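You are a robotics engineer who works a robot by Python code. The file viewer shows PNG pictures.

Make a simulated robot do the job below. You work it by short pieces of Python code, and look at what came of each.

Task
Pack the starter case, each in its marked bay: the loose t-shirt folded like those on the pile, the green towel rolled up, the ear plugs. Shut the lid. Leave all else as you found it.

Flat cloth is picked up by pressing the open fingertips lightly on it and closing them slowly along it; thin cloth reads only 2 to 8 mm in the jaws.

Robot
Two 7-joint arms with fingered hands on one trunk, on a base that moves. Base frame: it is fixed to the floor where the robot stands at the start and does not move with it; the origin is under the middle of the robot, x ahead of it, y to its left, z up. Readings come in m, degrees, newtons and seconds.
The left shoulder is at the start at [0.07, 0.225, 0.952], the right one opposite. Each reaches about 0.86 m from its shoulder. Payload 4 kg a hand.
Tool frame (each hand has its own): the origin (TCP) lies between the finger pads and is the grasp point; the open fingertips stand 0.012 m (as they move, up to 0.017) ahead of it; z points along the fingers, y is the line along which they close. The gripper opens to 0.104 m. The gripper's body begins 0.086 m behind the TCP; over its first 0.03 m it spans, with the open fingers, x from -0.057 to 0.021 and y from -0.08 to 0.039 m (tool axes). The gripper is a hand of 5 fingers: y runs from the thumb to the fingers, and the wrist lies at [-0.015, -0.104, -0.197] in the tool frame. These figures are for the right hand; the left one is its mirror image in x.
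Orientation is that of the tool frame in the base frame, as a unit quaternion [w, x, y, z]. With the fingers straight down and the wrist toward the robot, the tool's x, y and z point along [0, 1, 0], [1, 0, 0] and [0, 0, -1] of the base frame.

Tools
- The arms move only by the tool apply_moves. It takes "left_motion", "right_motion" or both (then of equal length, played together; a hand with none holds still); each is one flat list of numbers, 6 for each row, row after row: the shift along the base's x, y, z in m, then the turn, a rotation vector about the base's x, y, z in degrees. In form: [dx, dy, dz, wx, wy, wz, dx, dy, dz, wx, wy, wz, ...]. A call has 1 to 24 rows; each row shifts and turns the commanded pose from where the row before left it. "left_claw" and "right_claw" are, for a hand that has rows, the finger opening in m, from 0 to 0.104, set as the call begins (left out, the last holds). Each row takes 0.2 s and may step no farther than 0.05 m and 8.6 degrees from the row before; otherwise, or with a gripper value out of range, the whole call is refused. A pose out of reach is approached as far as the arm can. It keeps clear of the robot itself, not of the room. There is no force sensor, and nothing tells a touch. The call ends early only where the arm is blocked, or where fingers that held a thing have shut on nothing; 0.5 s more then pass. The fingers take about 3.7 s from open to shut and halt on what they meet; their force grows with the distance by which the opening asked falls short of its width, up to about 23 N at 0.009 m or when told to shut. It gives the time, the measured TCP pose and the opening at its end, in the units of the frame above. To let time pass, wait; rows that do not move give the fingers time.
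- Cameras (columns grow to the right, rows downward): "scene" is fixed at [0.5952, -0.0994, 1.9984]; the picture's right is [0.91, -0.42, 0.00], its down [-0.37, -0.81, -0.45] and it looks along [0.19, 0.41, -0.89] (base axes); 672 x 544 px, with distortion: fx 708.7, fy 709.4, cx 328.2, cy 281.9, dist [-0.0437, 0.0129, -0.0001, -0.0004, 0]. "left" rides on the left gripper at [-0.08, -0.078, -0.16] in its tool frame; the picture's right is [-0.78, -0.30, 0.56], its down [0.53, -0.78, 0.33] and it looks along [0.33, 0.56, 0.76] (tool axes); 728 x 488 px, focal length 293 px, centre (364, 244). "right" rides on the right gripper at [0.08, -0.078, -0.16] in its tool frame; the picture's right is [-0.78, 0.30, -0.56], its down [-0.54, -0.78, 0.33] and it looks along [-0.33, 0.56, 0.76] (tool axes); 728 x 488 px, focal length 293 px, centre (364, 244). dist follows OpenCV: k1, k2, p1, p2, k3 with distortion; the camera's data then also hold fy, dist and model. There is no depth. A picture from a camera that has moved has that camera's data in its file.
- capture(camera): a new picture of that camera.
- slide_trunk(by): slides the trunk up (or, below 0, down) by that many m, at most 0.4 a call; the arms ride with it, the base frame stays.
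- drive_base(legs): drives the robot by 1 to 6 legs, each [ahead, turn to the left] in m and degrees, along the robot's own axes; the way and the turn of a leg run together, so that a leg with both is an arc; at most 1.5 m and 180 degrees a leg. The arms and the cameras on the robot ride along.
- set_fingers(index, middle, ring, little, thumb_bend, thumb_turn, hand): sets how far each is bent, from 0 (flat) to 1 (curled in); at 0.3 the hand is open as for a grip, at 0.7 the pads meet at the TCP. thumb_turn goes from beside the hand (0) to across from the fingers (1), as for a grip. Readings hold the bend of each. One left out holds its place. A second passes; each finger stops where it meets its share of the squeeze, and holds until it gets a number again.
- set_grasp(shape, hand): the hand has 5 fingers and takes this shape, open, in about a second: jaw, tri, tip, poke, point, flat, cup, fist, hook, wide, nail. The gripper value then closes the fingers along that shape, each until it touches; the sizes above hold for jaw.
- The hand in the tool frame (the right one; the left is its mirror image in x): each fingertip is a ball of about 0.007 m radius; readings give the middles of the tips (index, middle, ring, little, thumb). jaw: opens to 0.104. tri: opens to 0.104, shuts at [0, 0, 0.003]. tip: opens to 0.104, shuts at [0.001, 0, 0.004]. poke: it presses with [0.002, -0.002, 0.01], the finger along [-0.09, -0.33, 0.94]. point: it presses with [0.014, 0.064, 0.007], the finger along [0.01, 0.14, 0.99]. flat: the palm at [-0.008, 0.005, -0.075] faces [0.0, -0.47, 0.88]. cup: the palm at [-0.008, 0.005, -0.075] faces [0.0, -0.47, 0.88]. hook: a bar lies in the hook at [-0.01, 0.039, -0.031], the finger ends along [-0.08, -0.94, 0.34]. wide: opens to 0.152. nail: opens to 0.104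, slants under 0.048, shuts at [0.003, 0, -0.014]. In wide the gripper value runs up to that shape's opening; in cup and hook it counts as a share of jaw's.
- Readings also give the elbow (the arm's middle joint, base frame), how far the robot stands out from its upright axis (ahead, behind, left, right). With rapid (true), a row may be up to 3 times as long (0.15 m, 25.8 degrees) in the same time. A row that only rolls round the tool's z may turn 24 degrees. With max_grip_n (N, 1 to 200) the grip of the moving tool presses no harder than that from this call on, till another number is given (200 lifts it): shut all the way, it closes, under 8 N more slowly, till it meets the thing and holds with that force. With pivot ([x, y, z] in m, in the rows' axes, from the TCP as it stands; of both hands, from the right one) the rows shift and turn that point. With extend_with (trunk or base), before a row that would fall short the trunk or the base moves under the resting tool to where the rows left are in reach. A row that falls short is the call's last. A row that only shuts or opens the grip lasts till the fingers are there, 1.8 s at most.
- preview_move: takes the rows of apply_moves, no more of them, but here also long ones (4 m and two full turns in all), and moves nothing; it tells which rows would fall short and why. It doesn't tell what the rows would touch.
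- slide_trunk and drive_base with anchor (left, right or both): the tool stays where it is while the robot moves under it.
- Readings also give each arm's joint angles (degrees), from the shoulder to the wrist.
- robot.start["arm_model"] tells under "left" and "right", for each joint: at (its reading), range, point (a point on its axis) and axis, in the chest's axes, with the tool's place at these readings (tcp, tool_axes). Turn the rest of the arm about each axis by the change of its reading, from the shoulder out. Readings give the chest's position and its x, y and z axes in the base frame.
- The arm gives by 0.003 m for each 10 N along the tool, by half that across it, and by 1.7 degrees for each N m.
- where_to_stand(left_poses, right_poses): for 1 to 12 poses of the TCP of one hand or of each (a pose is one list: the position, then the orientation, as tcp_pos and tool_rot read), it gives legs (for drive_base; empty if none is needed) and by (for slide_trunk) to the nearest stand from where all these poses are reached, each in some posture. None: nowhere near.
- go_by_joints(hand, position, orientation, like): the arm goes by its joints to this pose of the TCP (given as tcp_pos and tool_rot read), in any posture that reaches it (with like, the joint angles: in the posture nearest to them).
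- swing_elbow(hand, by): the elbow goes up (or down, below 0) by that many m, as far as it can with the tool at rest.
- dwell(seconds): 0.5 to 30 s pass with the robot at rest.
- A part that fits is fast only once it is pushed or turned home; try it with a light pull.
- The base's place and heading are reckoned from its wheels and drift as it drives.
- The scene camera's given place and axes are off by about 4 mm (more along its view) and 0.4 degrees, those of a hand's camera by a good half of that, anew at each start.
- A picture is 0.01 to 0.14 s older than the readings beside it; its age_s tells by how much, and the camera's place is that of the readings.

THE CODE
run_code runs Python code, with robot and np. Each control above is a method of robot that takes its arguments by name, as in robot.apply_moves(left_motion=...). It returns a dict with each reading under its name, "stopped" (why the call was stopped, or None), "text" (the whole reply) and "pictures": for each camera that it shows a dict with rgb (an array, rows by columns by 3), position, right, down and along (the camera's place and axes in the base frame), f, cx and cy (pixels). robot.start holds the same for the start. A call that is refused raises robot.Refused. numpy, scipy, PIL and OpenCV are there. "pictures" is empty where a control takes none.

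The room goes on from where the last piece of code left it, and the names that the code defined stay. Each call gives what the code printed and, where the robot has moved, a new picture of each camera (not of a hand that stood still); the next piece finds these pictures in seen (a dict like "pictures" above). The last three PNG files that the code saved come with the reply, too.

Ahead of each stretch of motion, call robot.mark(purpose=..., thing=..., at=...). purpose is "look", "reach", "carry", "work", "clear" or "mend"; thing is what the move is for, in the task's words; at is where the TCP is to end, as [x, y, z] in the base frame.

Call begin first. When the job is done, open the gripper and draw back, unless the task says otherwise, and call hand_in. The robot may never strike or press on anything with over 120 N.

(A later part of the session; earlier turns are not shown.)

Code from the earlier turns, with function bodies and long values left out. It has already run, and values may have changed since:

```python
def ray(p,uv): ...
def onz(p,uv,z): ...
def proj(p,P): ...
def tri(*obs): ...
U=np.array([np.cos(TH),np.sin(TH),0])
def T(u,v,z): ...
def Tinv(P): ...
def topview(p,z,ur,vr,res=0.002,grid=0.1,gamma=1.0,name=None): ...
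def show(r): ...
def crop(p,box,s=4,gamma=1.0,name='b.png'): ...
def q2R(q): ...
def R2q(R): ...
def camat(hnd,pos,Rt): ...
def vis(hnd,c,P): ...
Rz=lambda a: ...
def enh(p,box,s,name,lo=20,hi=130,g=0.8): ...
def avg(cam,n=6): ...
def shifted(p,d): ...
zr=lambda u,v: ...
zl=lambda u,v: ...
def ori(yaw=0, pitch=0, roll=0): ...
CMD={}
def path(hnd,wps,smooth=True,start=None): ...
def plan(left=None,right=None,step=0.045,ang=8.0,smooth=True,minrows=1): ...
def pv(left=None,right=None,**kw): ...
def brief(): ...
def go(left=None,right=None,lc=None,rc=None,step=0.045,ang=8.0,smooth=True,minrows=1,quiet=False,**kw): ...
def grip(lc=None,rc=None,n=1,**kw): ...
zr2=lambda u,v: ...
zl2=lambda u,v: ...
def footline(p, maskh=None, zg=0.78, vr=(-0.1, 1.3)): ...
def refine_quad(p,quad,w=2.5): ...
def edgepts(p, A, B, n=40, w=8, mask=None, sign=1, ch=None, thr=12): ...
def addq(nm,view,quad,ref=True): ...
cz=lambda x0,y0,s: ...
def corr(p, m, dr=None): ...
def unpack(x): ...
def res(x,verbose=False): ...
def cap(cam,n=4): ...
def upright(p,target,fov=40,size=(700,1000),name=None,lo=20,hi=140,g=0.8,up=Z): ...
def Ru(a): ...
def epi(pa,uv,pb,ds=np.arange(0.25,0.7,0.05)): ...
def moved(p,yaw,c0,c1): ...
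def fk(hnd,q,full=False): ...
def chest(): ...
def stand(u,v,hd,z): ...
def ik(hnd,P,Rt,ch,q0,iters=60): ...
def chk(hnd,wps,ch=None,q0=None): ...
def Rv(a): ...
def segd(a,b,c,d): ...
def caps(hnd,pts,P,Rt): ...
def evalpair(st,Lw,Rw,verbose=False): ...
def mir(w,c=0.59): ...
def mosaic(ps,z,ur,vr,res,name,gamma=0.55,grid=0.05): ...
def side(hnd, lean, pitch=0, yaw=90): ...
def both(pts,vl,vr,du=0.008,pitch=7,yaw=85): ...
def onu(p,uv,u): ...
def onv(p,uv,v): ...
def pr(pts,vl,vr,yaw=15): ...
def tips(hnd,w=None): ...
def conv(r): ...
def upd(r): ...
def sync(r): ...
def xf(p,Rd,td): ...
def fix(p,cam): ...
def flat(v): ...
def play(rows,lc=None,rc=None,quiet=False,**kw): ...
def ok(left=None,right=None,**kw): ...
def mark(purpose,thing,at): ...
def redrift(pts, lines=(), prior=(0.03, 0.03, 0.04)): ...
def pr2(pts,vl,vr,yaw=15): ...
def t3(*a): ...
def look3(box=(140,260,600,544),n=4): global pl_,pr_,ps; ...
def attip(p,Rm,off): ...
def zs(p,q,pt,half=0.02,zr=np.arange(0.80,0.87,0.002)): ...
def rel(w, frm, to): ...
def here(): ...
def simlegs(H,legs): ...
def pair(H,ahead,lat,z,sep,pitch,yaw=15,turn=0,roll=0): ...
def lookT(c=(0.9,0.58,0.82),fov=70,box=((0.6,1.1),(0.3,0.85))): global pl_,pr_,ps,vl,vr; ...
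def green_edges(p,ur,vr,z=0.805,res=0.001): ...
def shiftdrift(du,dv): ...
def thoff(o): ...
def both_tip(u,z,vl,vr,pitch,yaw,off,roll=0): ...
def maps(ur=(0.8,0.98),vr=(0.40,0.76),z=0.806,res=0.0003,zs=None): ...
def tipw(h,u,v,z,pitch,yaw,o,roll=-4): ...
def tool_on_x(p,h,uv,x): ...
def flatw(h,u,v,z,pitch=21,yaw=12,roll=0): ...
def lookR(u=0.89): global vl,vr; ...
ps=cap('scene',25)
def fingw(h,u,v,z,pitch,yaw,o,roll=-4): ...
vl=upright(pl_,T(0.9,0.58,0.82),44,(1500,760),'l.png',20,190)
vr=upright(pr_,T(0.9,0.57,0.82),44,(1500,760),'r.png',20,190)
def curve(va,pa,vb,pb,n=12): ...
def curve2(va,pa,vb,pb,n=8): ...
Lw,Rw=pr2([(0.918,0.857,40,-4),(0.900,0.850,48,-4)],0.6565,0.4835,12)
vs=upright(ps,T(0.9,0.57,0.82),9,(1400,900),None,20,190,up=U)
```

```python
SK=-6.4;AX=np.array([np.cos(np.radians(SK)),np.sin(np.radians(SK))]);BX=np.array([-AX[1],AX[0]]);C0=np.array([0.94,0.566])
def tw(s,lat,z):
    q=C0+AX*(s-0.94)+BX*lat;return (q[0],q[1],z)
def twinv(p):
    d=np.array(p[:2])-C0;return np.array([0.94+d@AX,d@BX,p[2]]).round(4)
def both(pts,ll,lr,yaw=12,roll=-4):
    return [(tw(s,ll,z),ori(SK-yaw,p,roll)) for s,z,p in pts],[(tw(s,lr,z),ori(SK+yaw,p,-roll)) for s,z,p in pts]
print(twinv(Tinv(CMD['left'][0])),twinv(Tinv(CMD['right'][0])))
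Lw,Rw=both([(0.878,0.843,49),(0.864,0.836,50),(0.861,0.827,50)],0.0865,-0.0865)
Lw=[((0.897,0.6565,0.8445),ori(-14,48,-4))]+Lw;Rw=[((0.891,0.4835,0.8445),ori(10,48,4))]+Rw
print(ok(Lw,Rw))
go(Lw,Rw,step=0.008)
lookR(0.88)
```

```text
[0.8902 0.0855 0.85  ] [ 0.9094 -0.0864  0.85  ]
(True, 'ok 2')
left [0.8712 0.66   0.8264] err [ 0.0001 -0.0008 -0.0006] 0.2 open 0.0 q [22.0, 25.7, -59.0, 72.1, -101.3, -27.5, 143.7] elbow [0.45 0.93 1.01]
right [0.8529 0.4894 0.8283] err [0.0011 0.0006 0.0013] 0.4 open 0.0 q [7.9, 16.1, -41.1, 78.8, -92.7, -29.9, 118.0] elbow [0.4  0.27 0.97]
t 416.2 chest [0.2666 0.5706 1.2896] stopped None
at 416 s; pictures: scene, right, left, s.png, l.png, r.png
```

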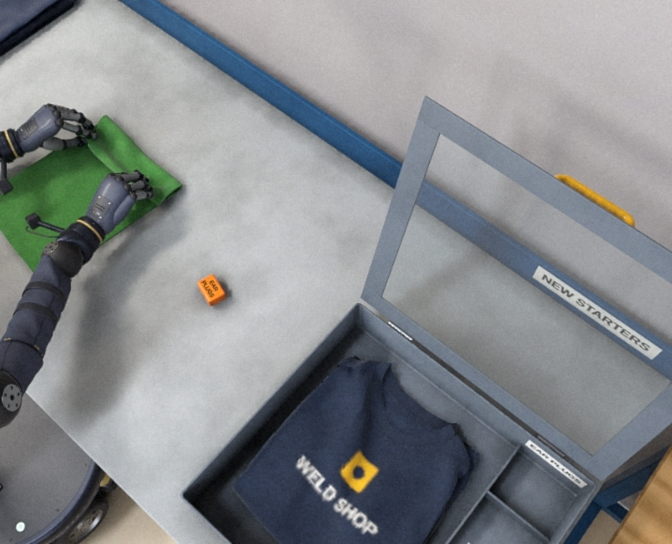

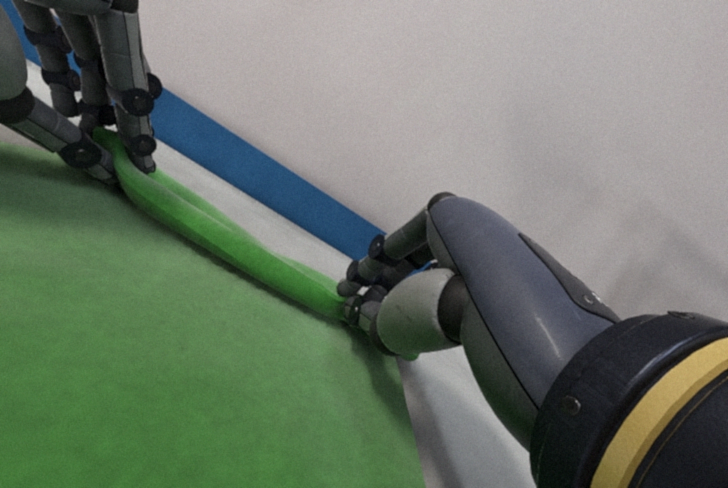

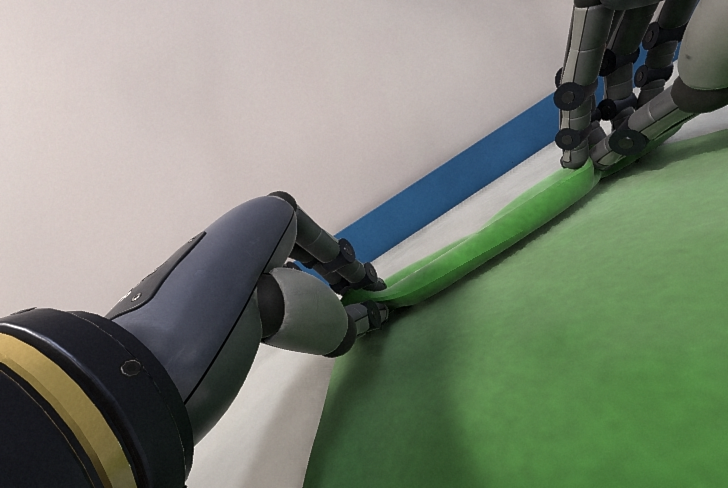

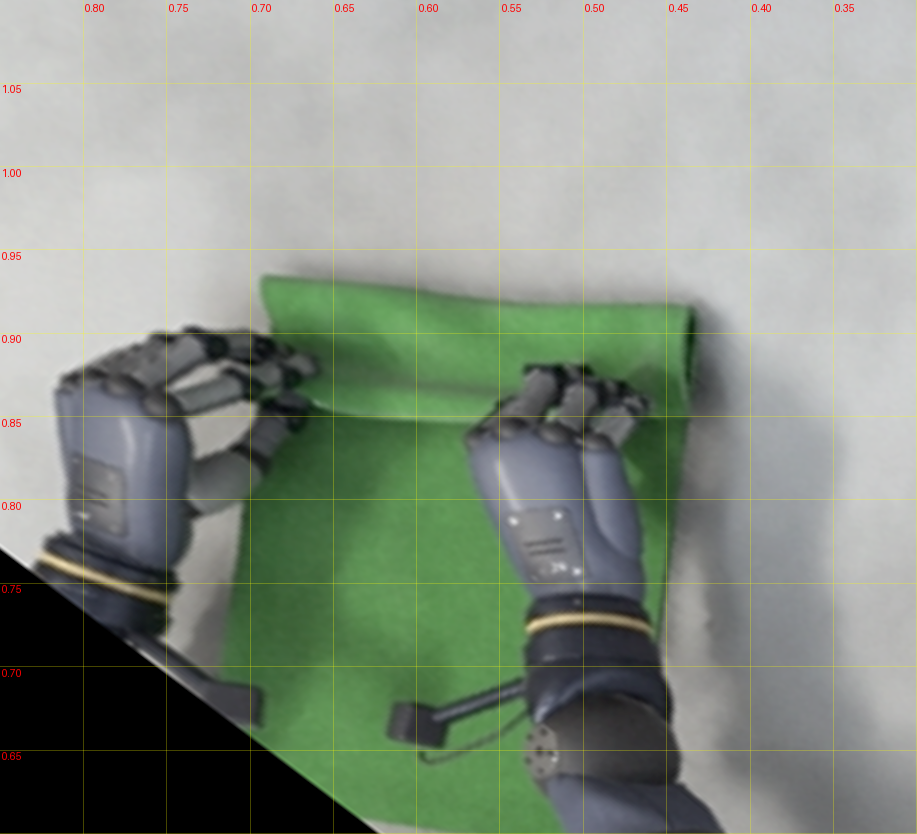

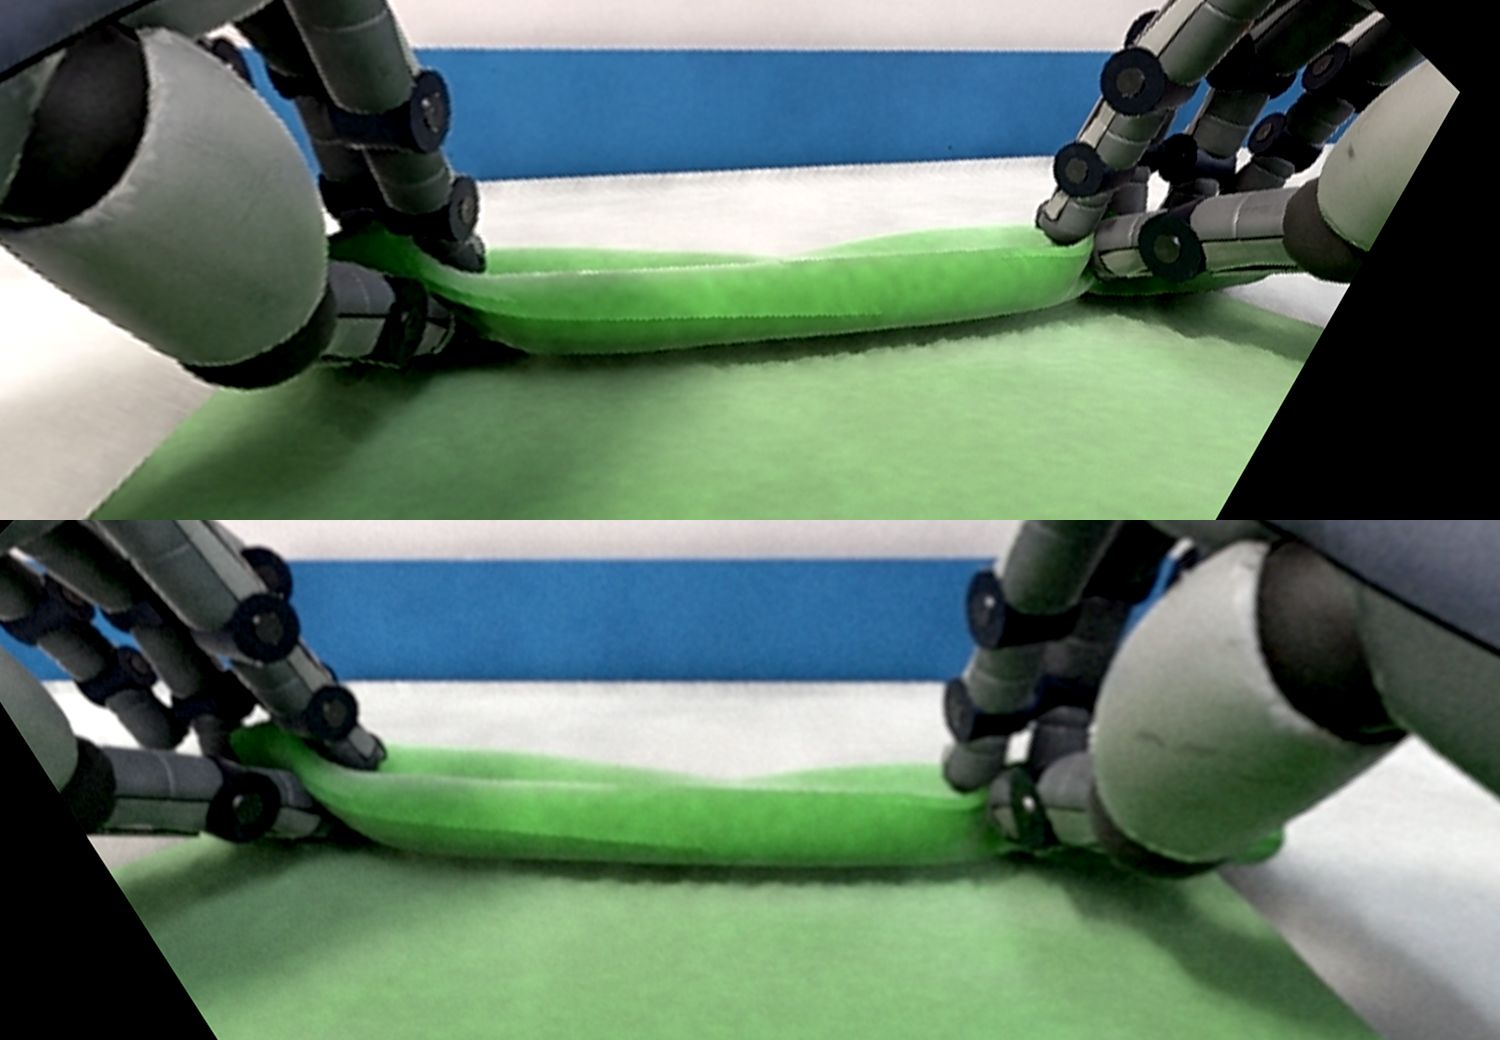

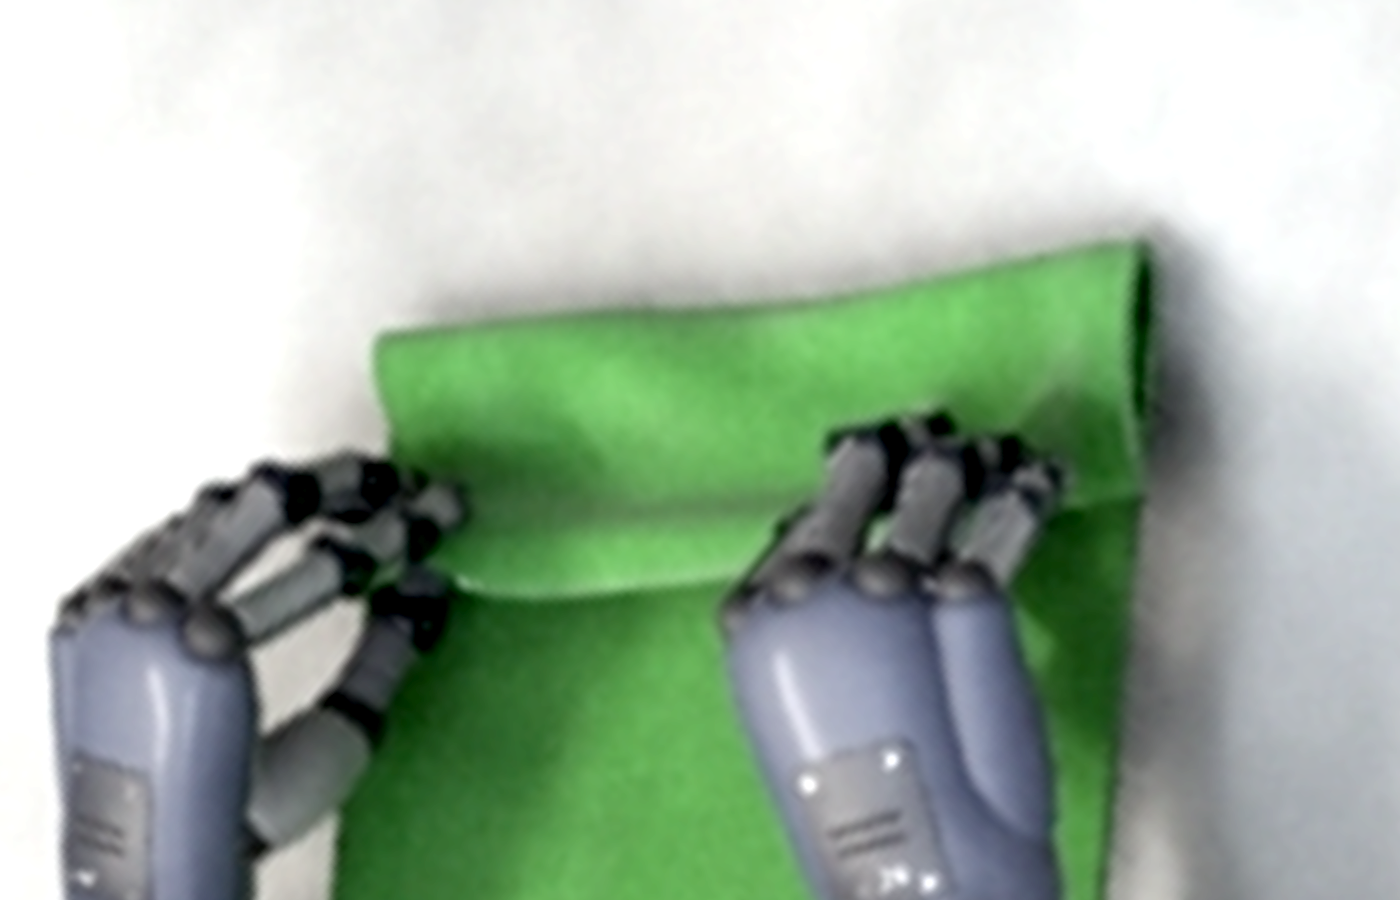

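```python
Lw,Rw=both([(0.870,0.8255,50),(0.890,0.8255,50)],0.0865,-0.0865)
mark('work','green towel',tw(0.89,0.0865,0.8255))
go(Lw,Rw,step=0.008)
lookR(0.9)
```

```text
left [0.9003 0.6566 0.8254] err [ 0.0004 -0.0009 -0.0001] 0.2 open 0.0 q [26.9, 23.0, -61.3, 65.2, -103.5, -27.4, 149.0] elbow [0.48 0.91 1.02]
right [0.8819 0.4859 0.8278] err [0.0012 0.0003 0.0023] 0.4 open 0.0 q [12.5, 15.2, -41.5, 73.4, -93.6, -28.7, 121.3] elbow [0.42 0.27 0.98]
t 417.4 chest [0.2664 0.5707 1.2896] stopped None
at 418 s; pictures: scene, right, left, s.png, l.png, r.png
```

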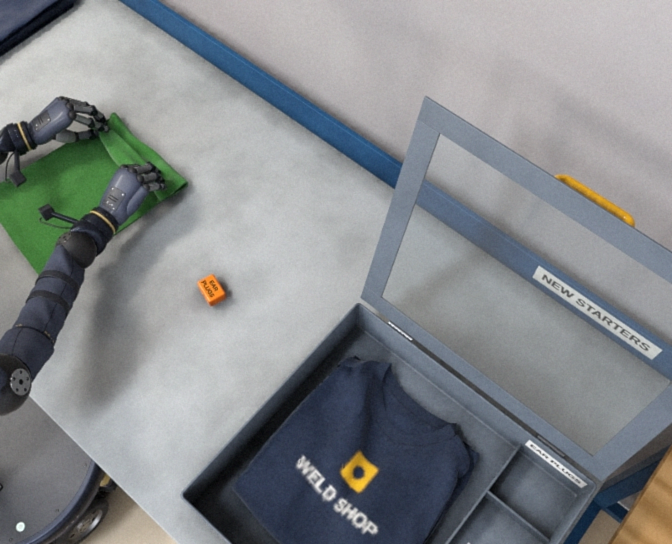

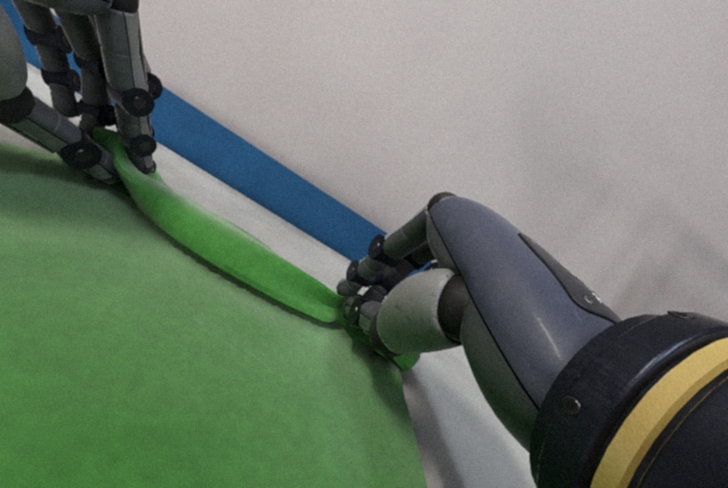

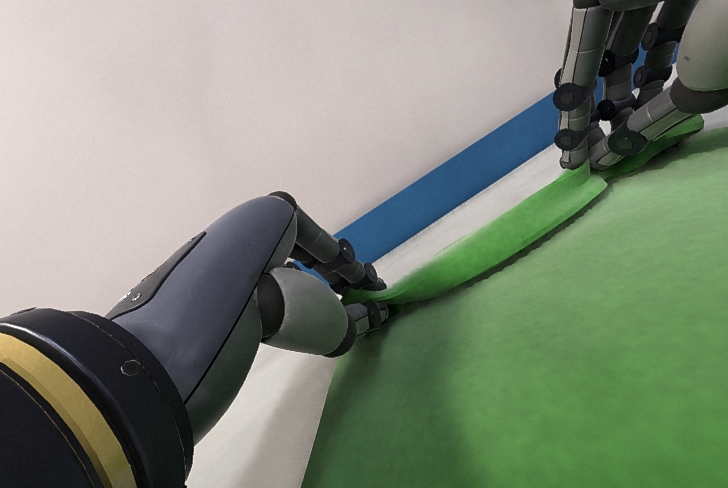

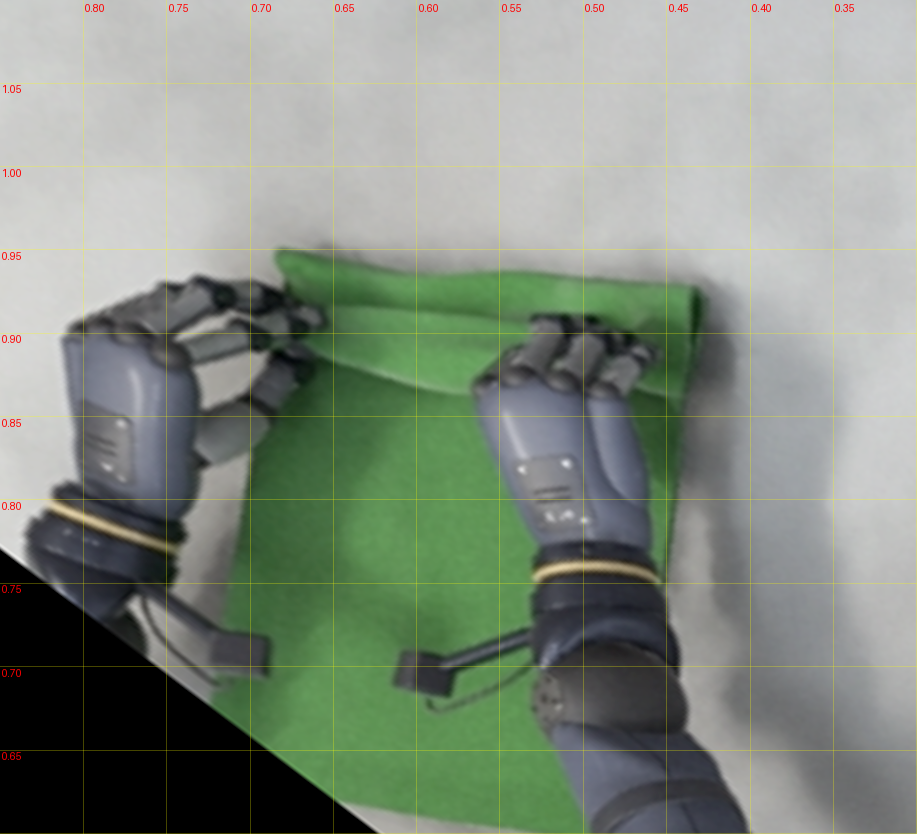

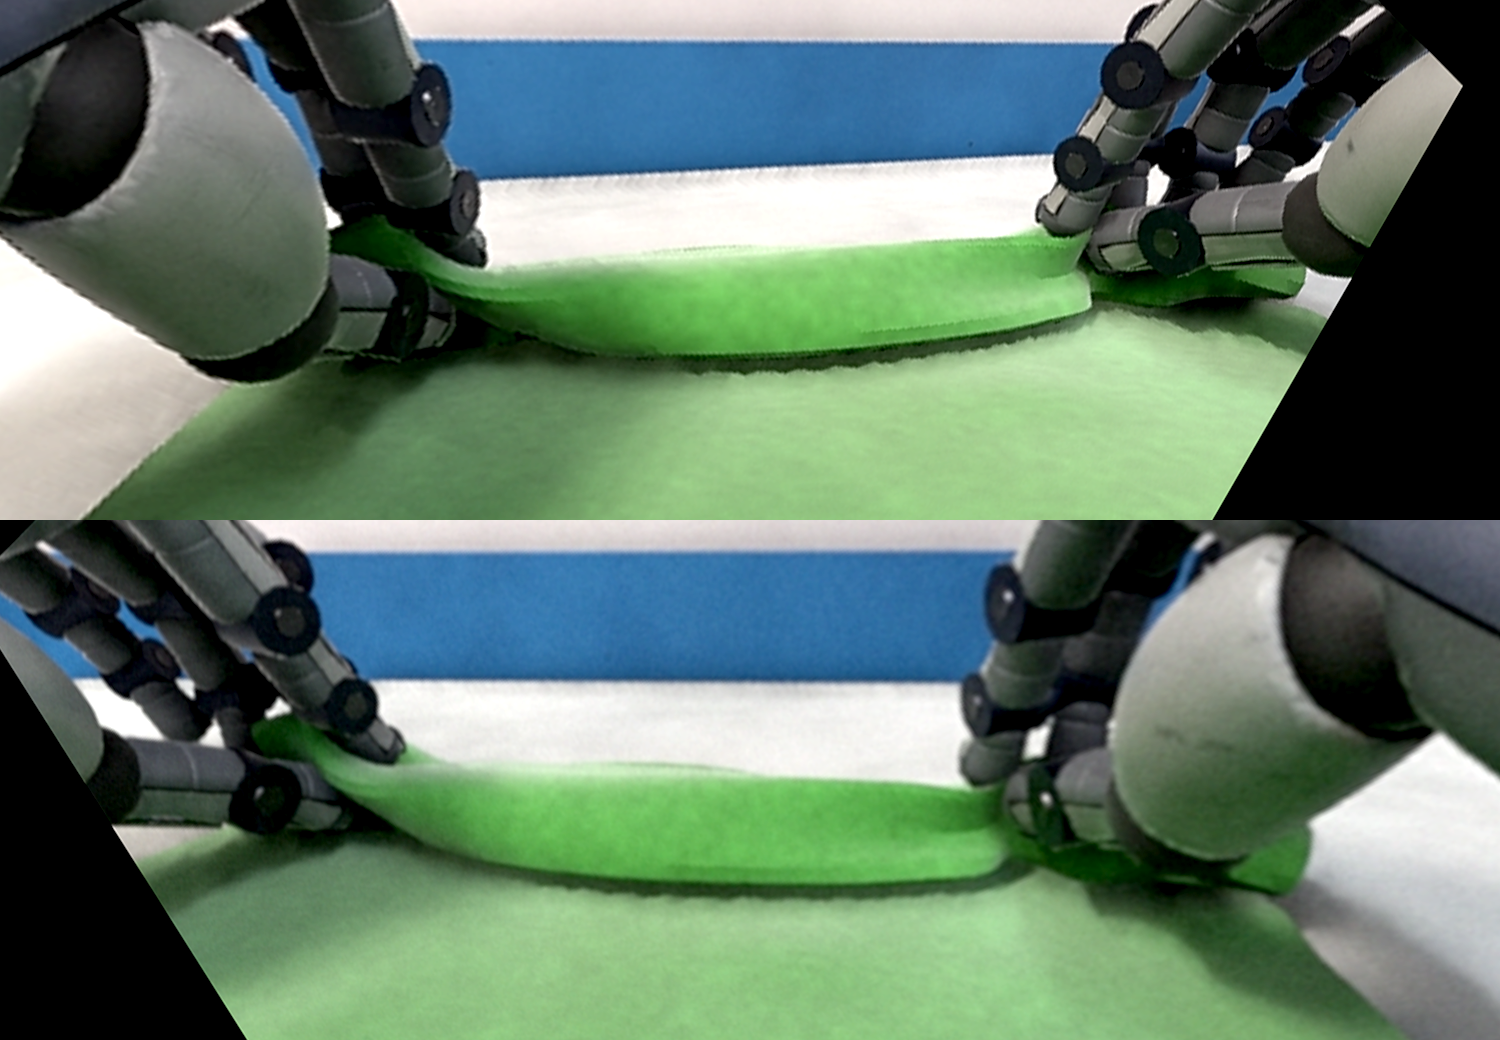

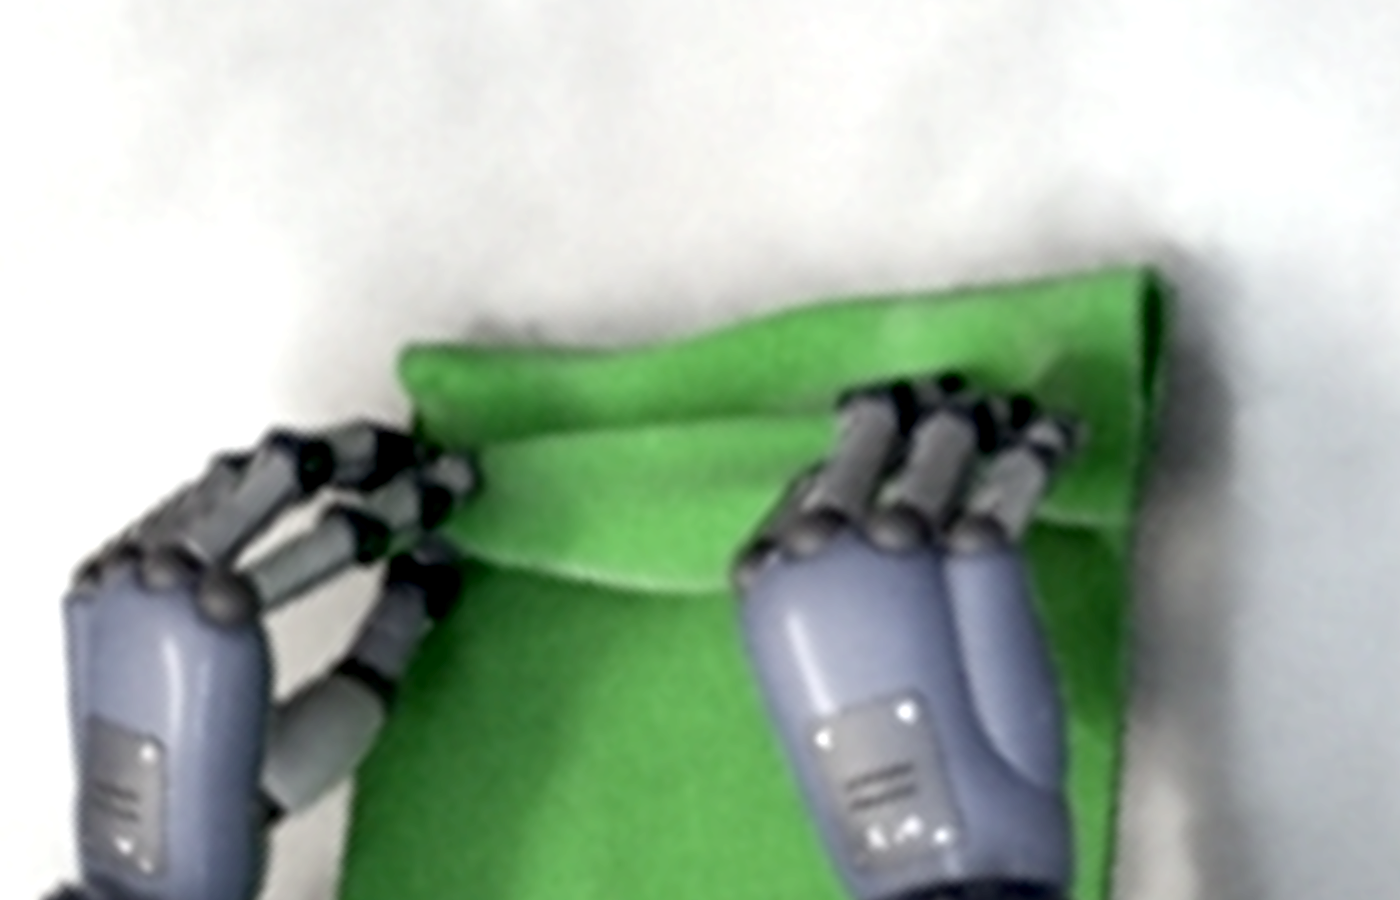

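```python
Lw,Rw=both([(0.875,0.8275,50),(0.863,0.826,50)],0.0865,-0.0865)
mark('mend','green towel',tw(0.863,0.0865,0.826))
go(Lw,Rw,step=0.009)
for h in('left','right'): print(h,np.array([twinv(t) for t in tips(h)]).round(3).tolist())
lookR(0.89)
```

```text
left [0.8735 0.66   0.8261] err [ 0.0004 -0.0006  0.0001] 0.2 open 0.0 q [22.6, 25.6, -59.5, 71.5, -101.2, -27.6, 144.1] elbow [0.46 0.93 1.01]
right [0.855  0.4891 0.8276] err [0.0011 0.0005 0.0016] 0.4 open 0.0 q [8.3, 16.1, -41.3, 78.3, -92.8, -30.0, 118.4] elbow [0.4  0.27 0.97]
t 419.1 chest [0.2665 0.5706 1.2896] stopped None
left [[0.868, 0.077, 0.827], [0.872, 0.093, 0.826], [0.87, 0.113, 0.824], [0.867, 0.13, 0.832], [0.859, 0.086, 0.816]]
right [[0.869, -0.076, 0.829], [0.875, -0.096, 0.828], [0.872, -0.113, 0.826], [0.868, -0.13, 0.834], [0.863, -0.086, 0.823]]
at 419 s; pictures: scene, right, left, s.png, l.png, r.png
```

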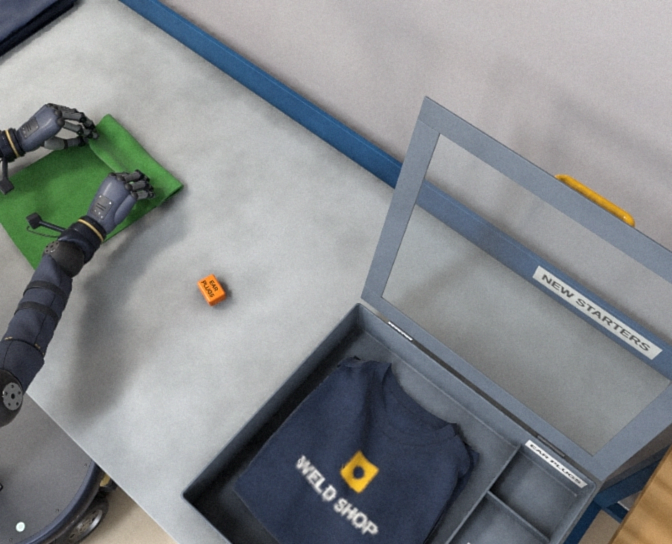

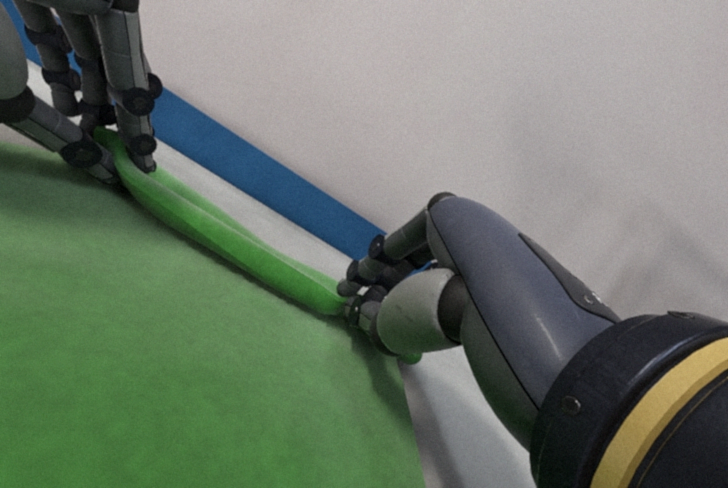

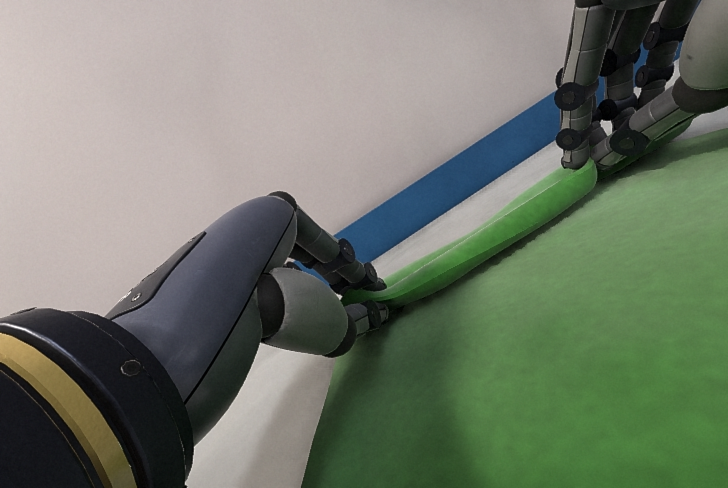

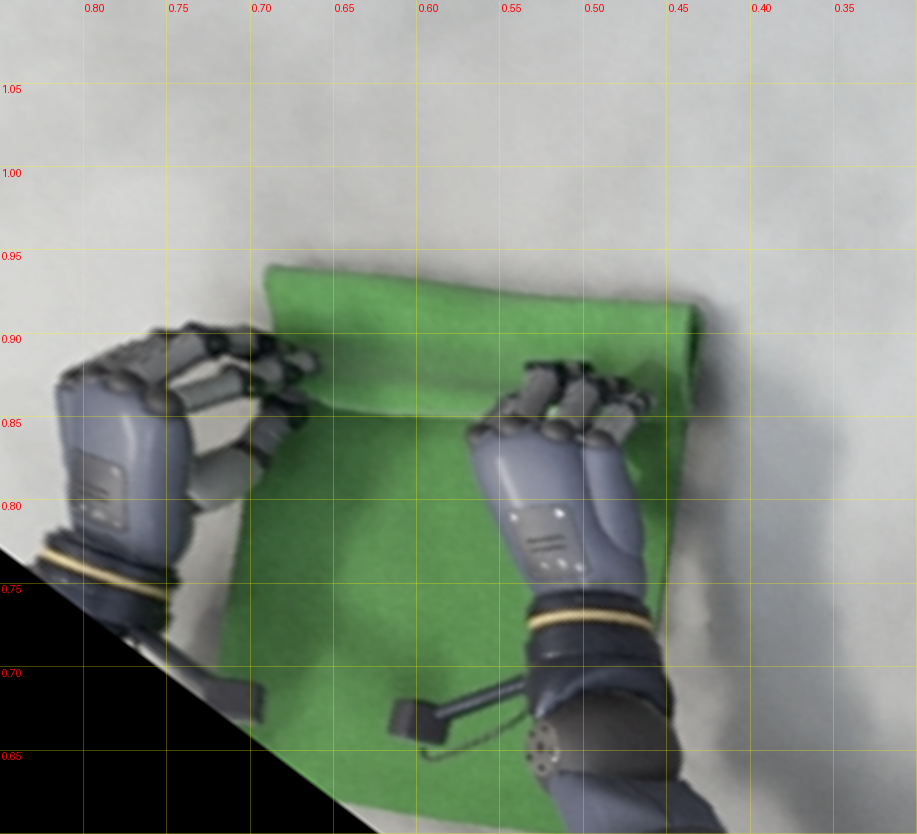

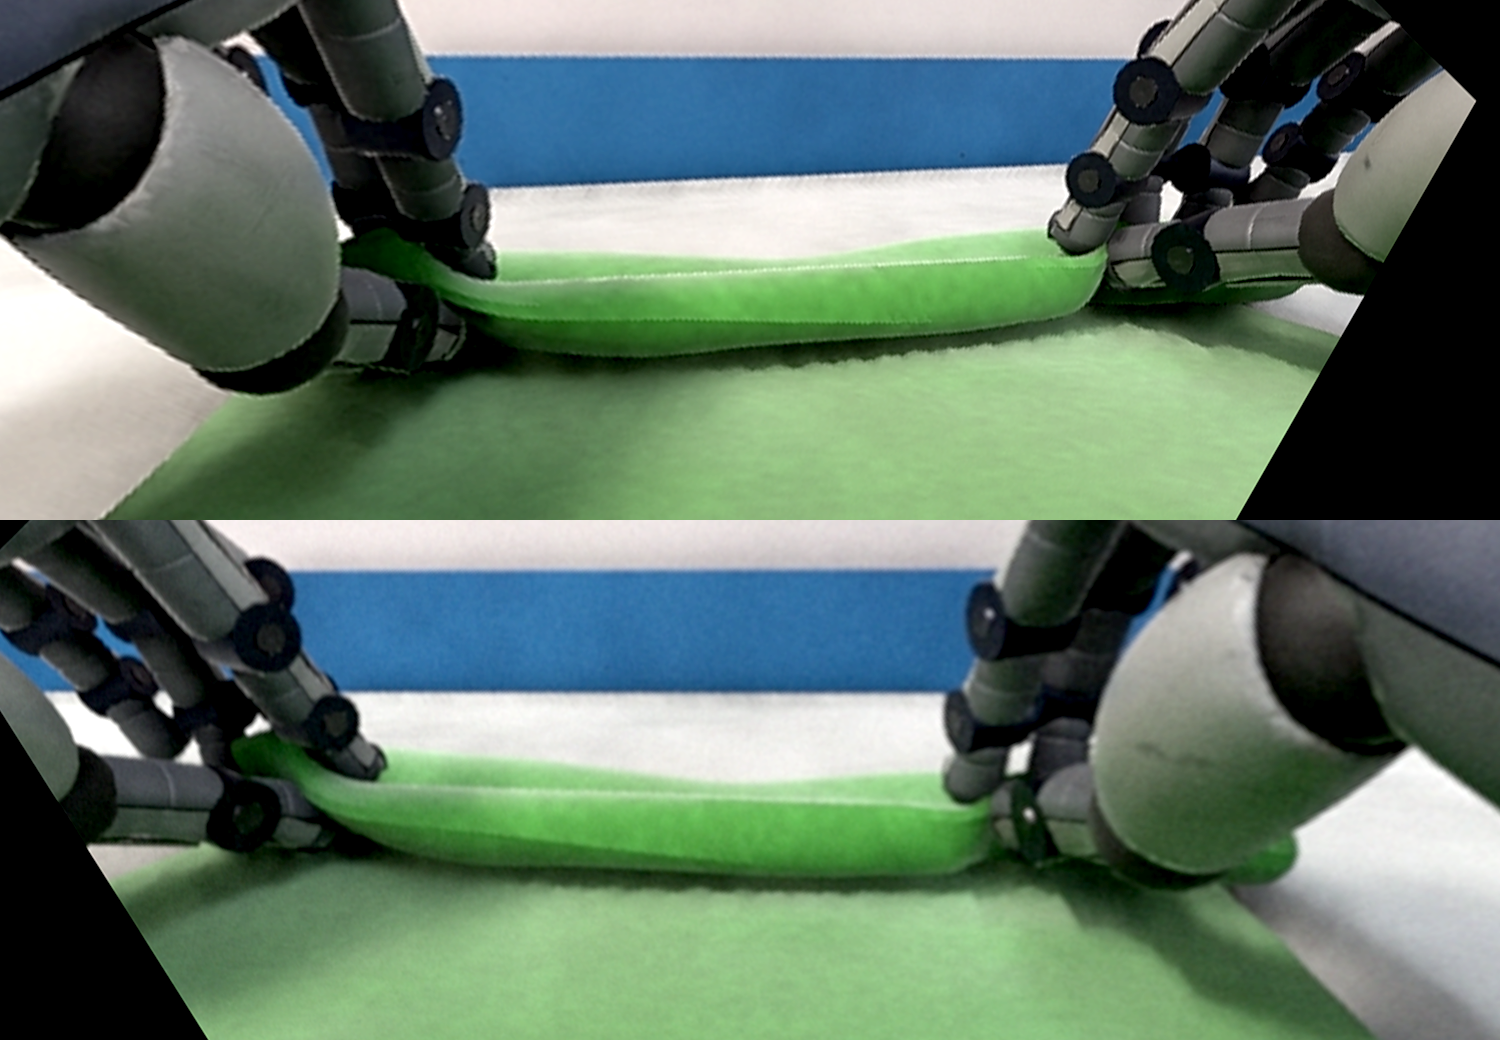

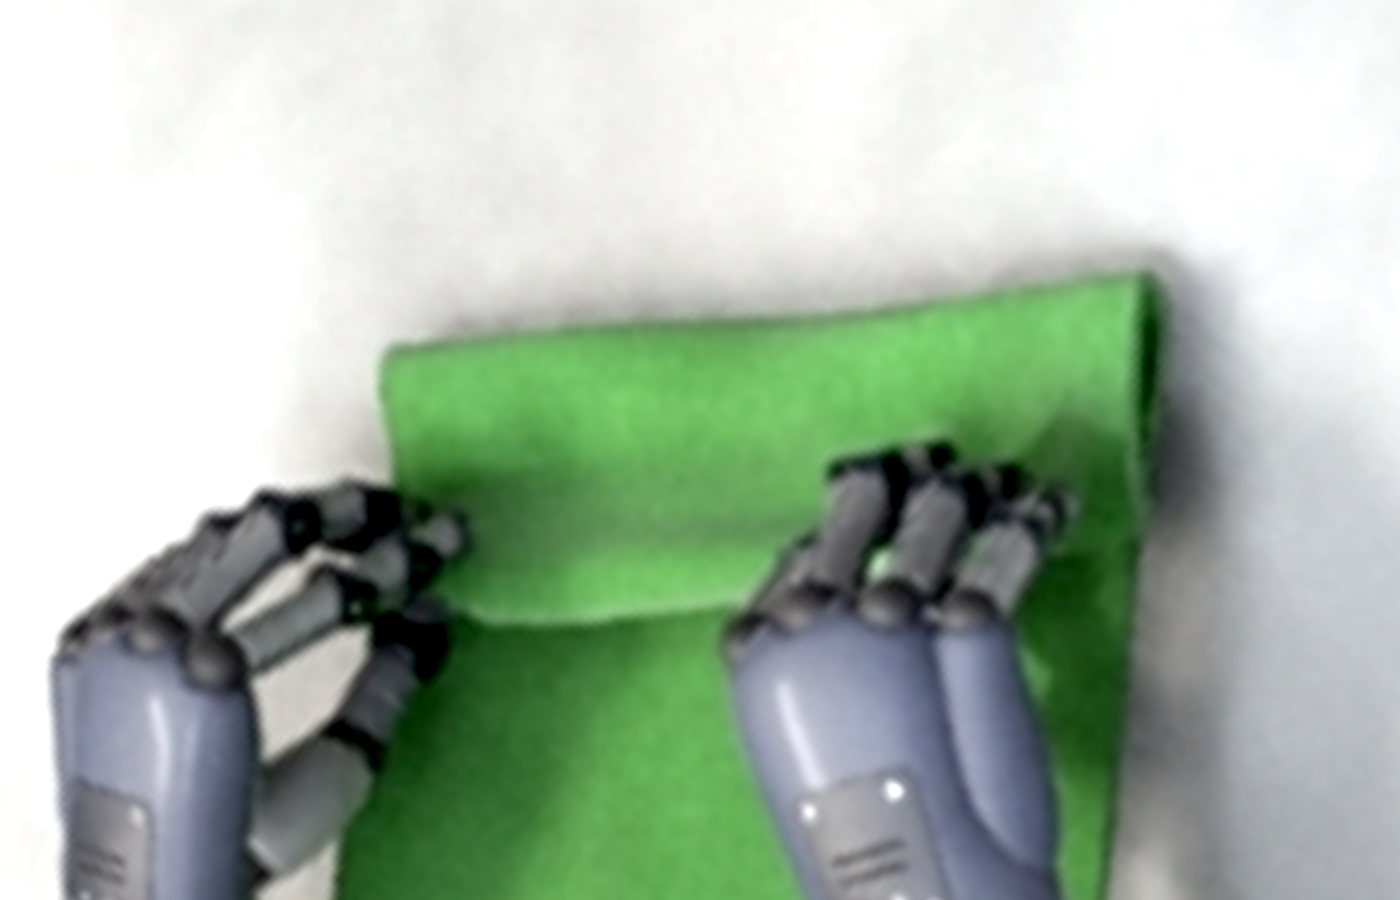

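```python
def thw(h,s,lat,z,pitch,o,yaw=12,roll=-4,off=None):
    g=1 if h=='left' else -1
    return attip(tw(s,lat,z),ori(SK-g*yaw,pitch,g*roll),thoff(o) if off is None else off)
def fw(h,s,lat,z,pitch,o,yaw=12,roll=-4):
    g=1 if h=='left' else -1
    return attip(tw(s,lat,z),ori(SK-g*yaw,pitch,g*roll),[g*0.002,o/2+0.007,0.004])
def show():
    for h in('left','right'): print(h,np.array([twinv(t) for t in tips(h)]).round(3).tolist())
print('loop top',[twinv(Tinv(onu(vl,px,u))) for px,u in(((520,253),0.925),((780,262),0.915),((1030,231),0.907))])
Lw=[thw('left',0.859,0.087,0.8168,42,0.010),thw('left',0.858,0.088,0.817,33,0.022),thw('left',0.856,0.089,0.8175,26,0.032)]
Rw=[thw('right',0.860,-0.087,0.821,42,0.004),thw('right',0.857,-0.088,0.819,33,0.019),thw('right',0.855,-0.089,0.818,26,0.032)]
print(ok(Lw,Rw))
mark('clear','green towel',Lw[-1][0])
go(Lw,Rw,lc=0.035,rc=0.035,minrows=6)
show();lookR(0.89)
```

```text
loop top [array([0.9172, 0.0689, 0.8185]), array([ 0.9156, -0.0066,  0.8125]), array([ 0.9168, -0.0896,  0.8183])]
(True, 'ok 3')
left [0.8853 0.6575 0.8302] err [ 0.     -0.0003 -0.0003] 0.3 open 0.0368 q [39.1, 30.6, -72.7, 80.5, -14.8, -26.5, 77.9] elbow [0.52 0.95 1.06]
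right [0.8661 0.4893 0.8333] err [0.0008 0.0005 0.0023] 0.5 open 0.0354 q [18.5, 21.0, -45.5, 88.0, -21.1, -39.0, 61.9] elbow [0.45 0.24 1.  ]
t 420.9 chest [0.2661 0.5707 1.2896] stopped None
left [[0.898, 0.074, 0.838], [0.902, 0.09, 0.837], [0.904, 0.107, 0.84], [0.904, 0.122, 0.85], [0.853, 0.09, 0.816]]
right [[0.897, -0.073, 0.842], [0.901, -0.089, 0.84], [0.904, -0.106, 0.842], [0.904, -0.123, 0.853], [0.853, -0.089, 0.819]]
at 421 s; pictures: scene, right, left, s.png, l.png, r.png
```

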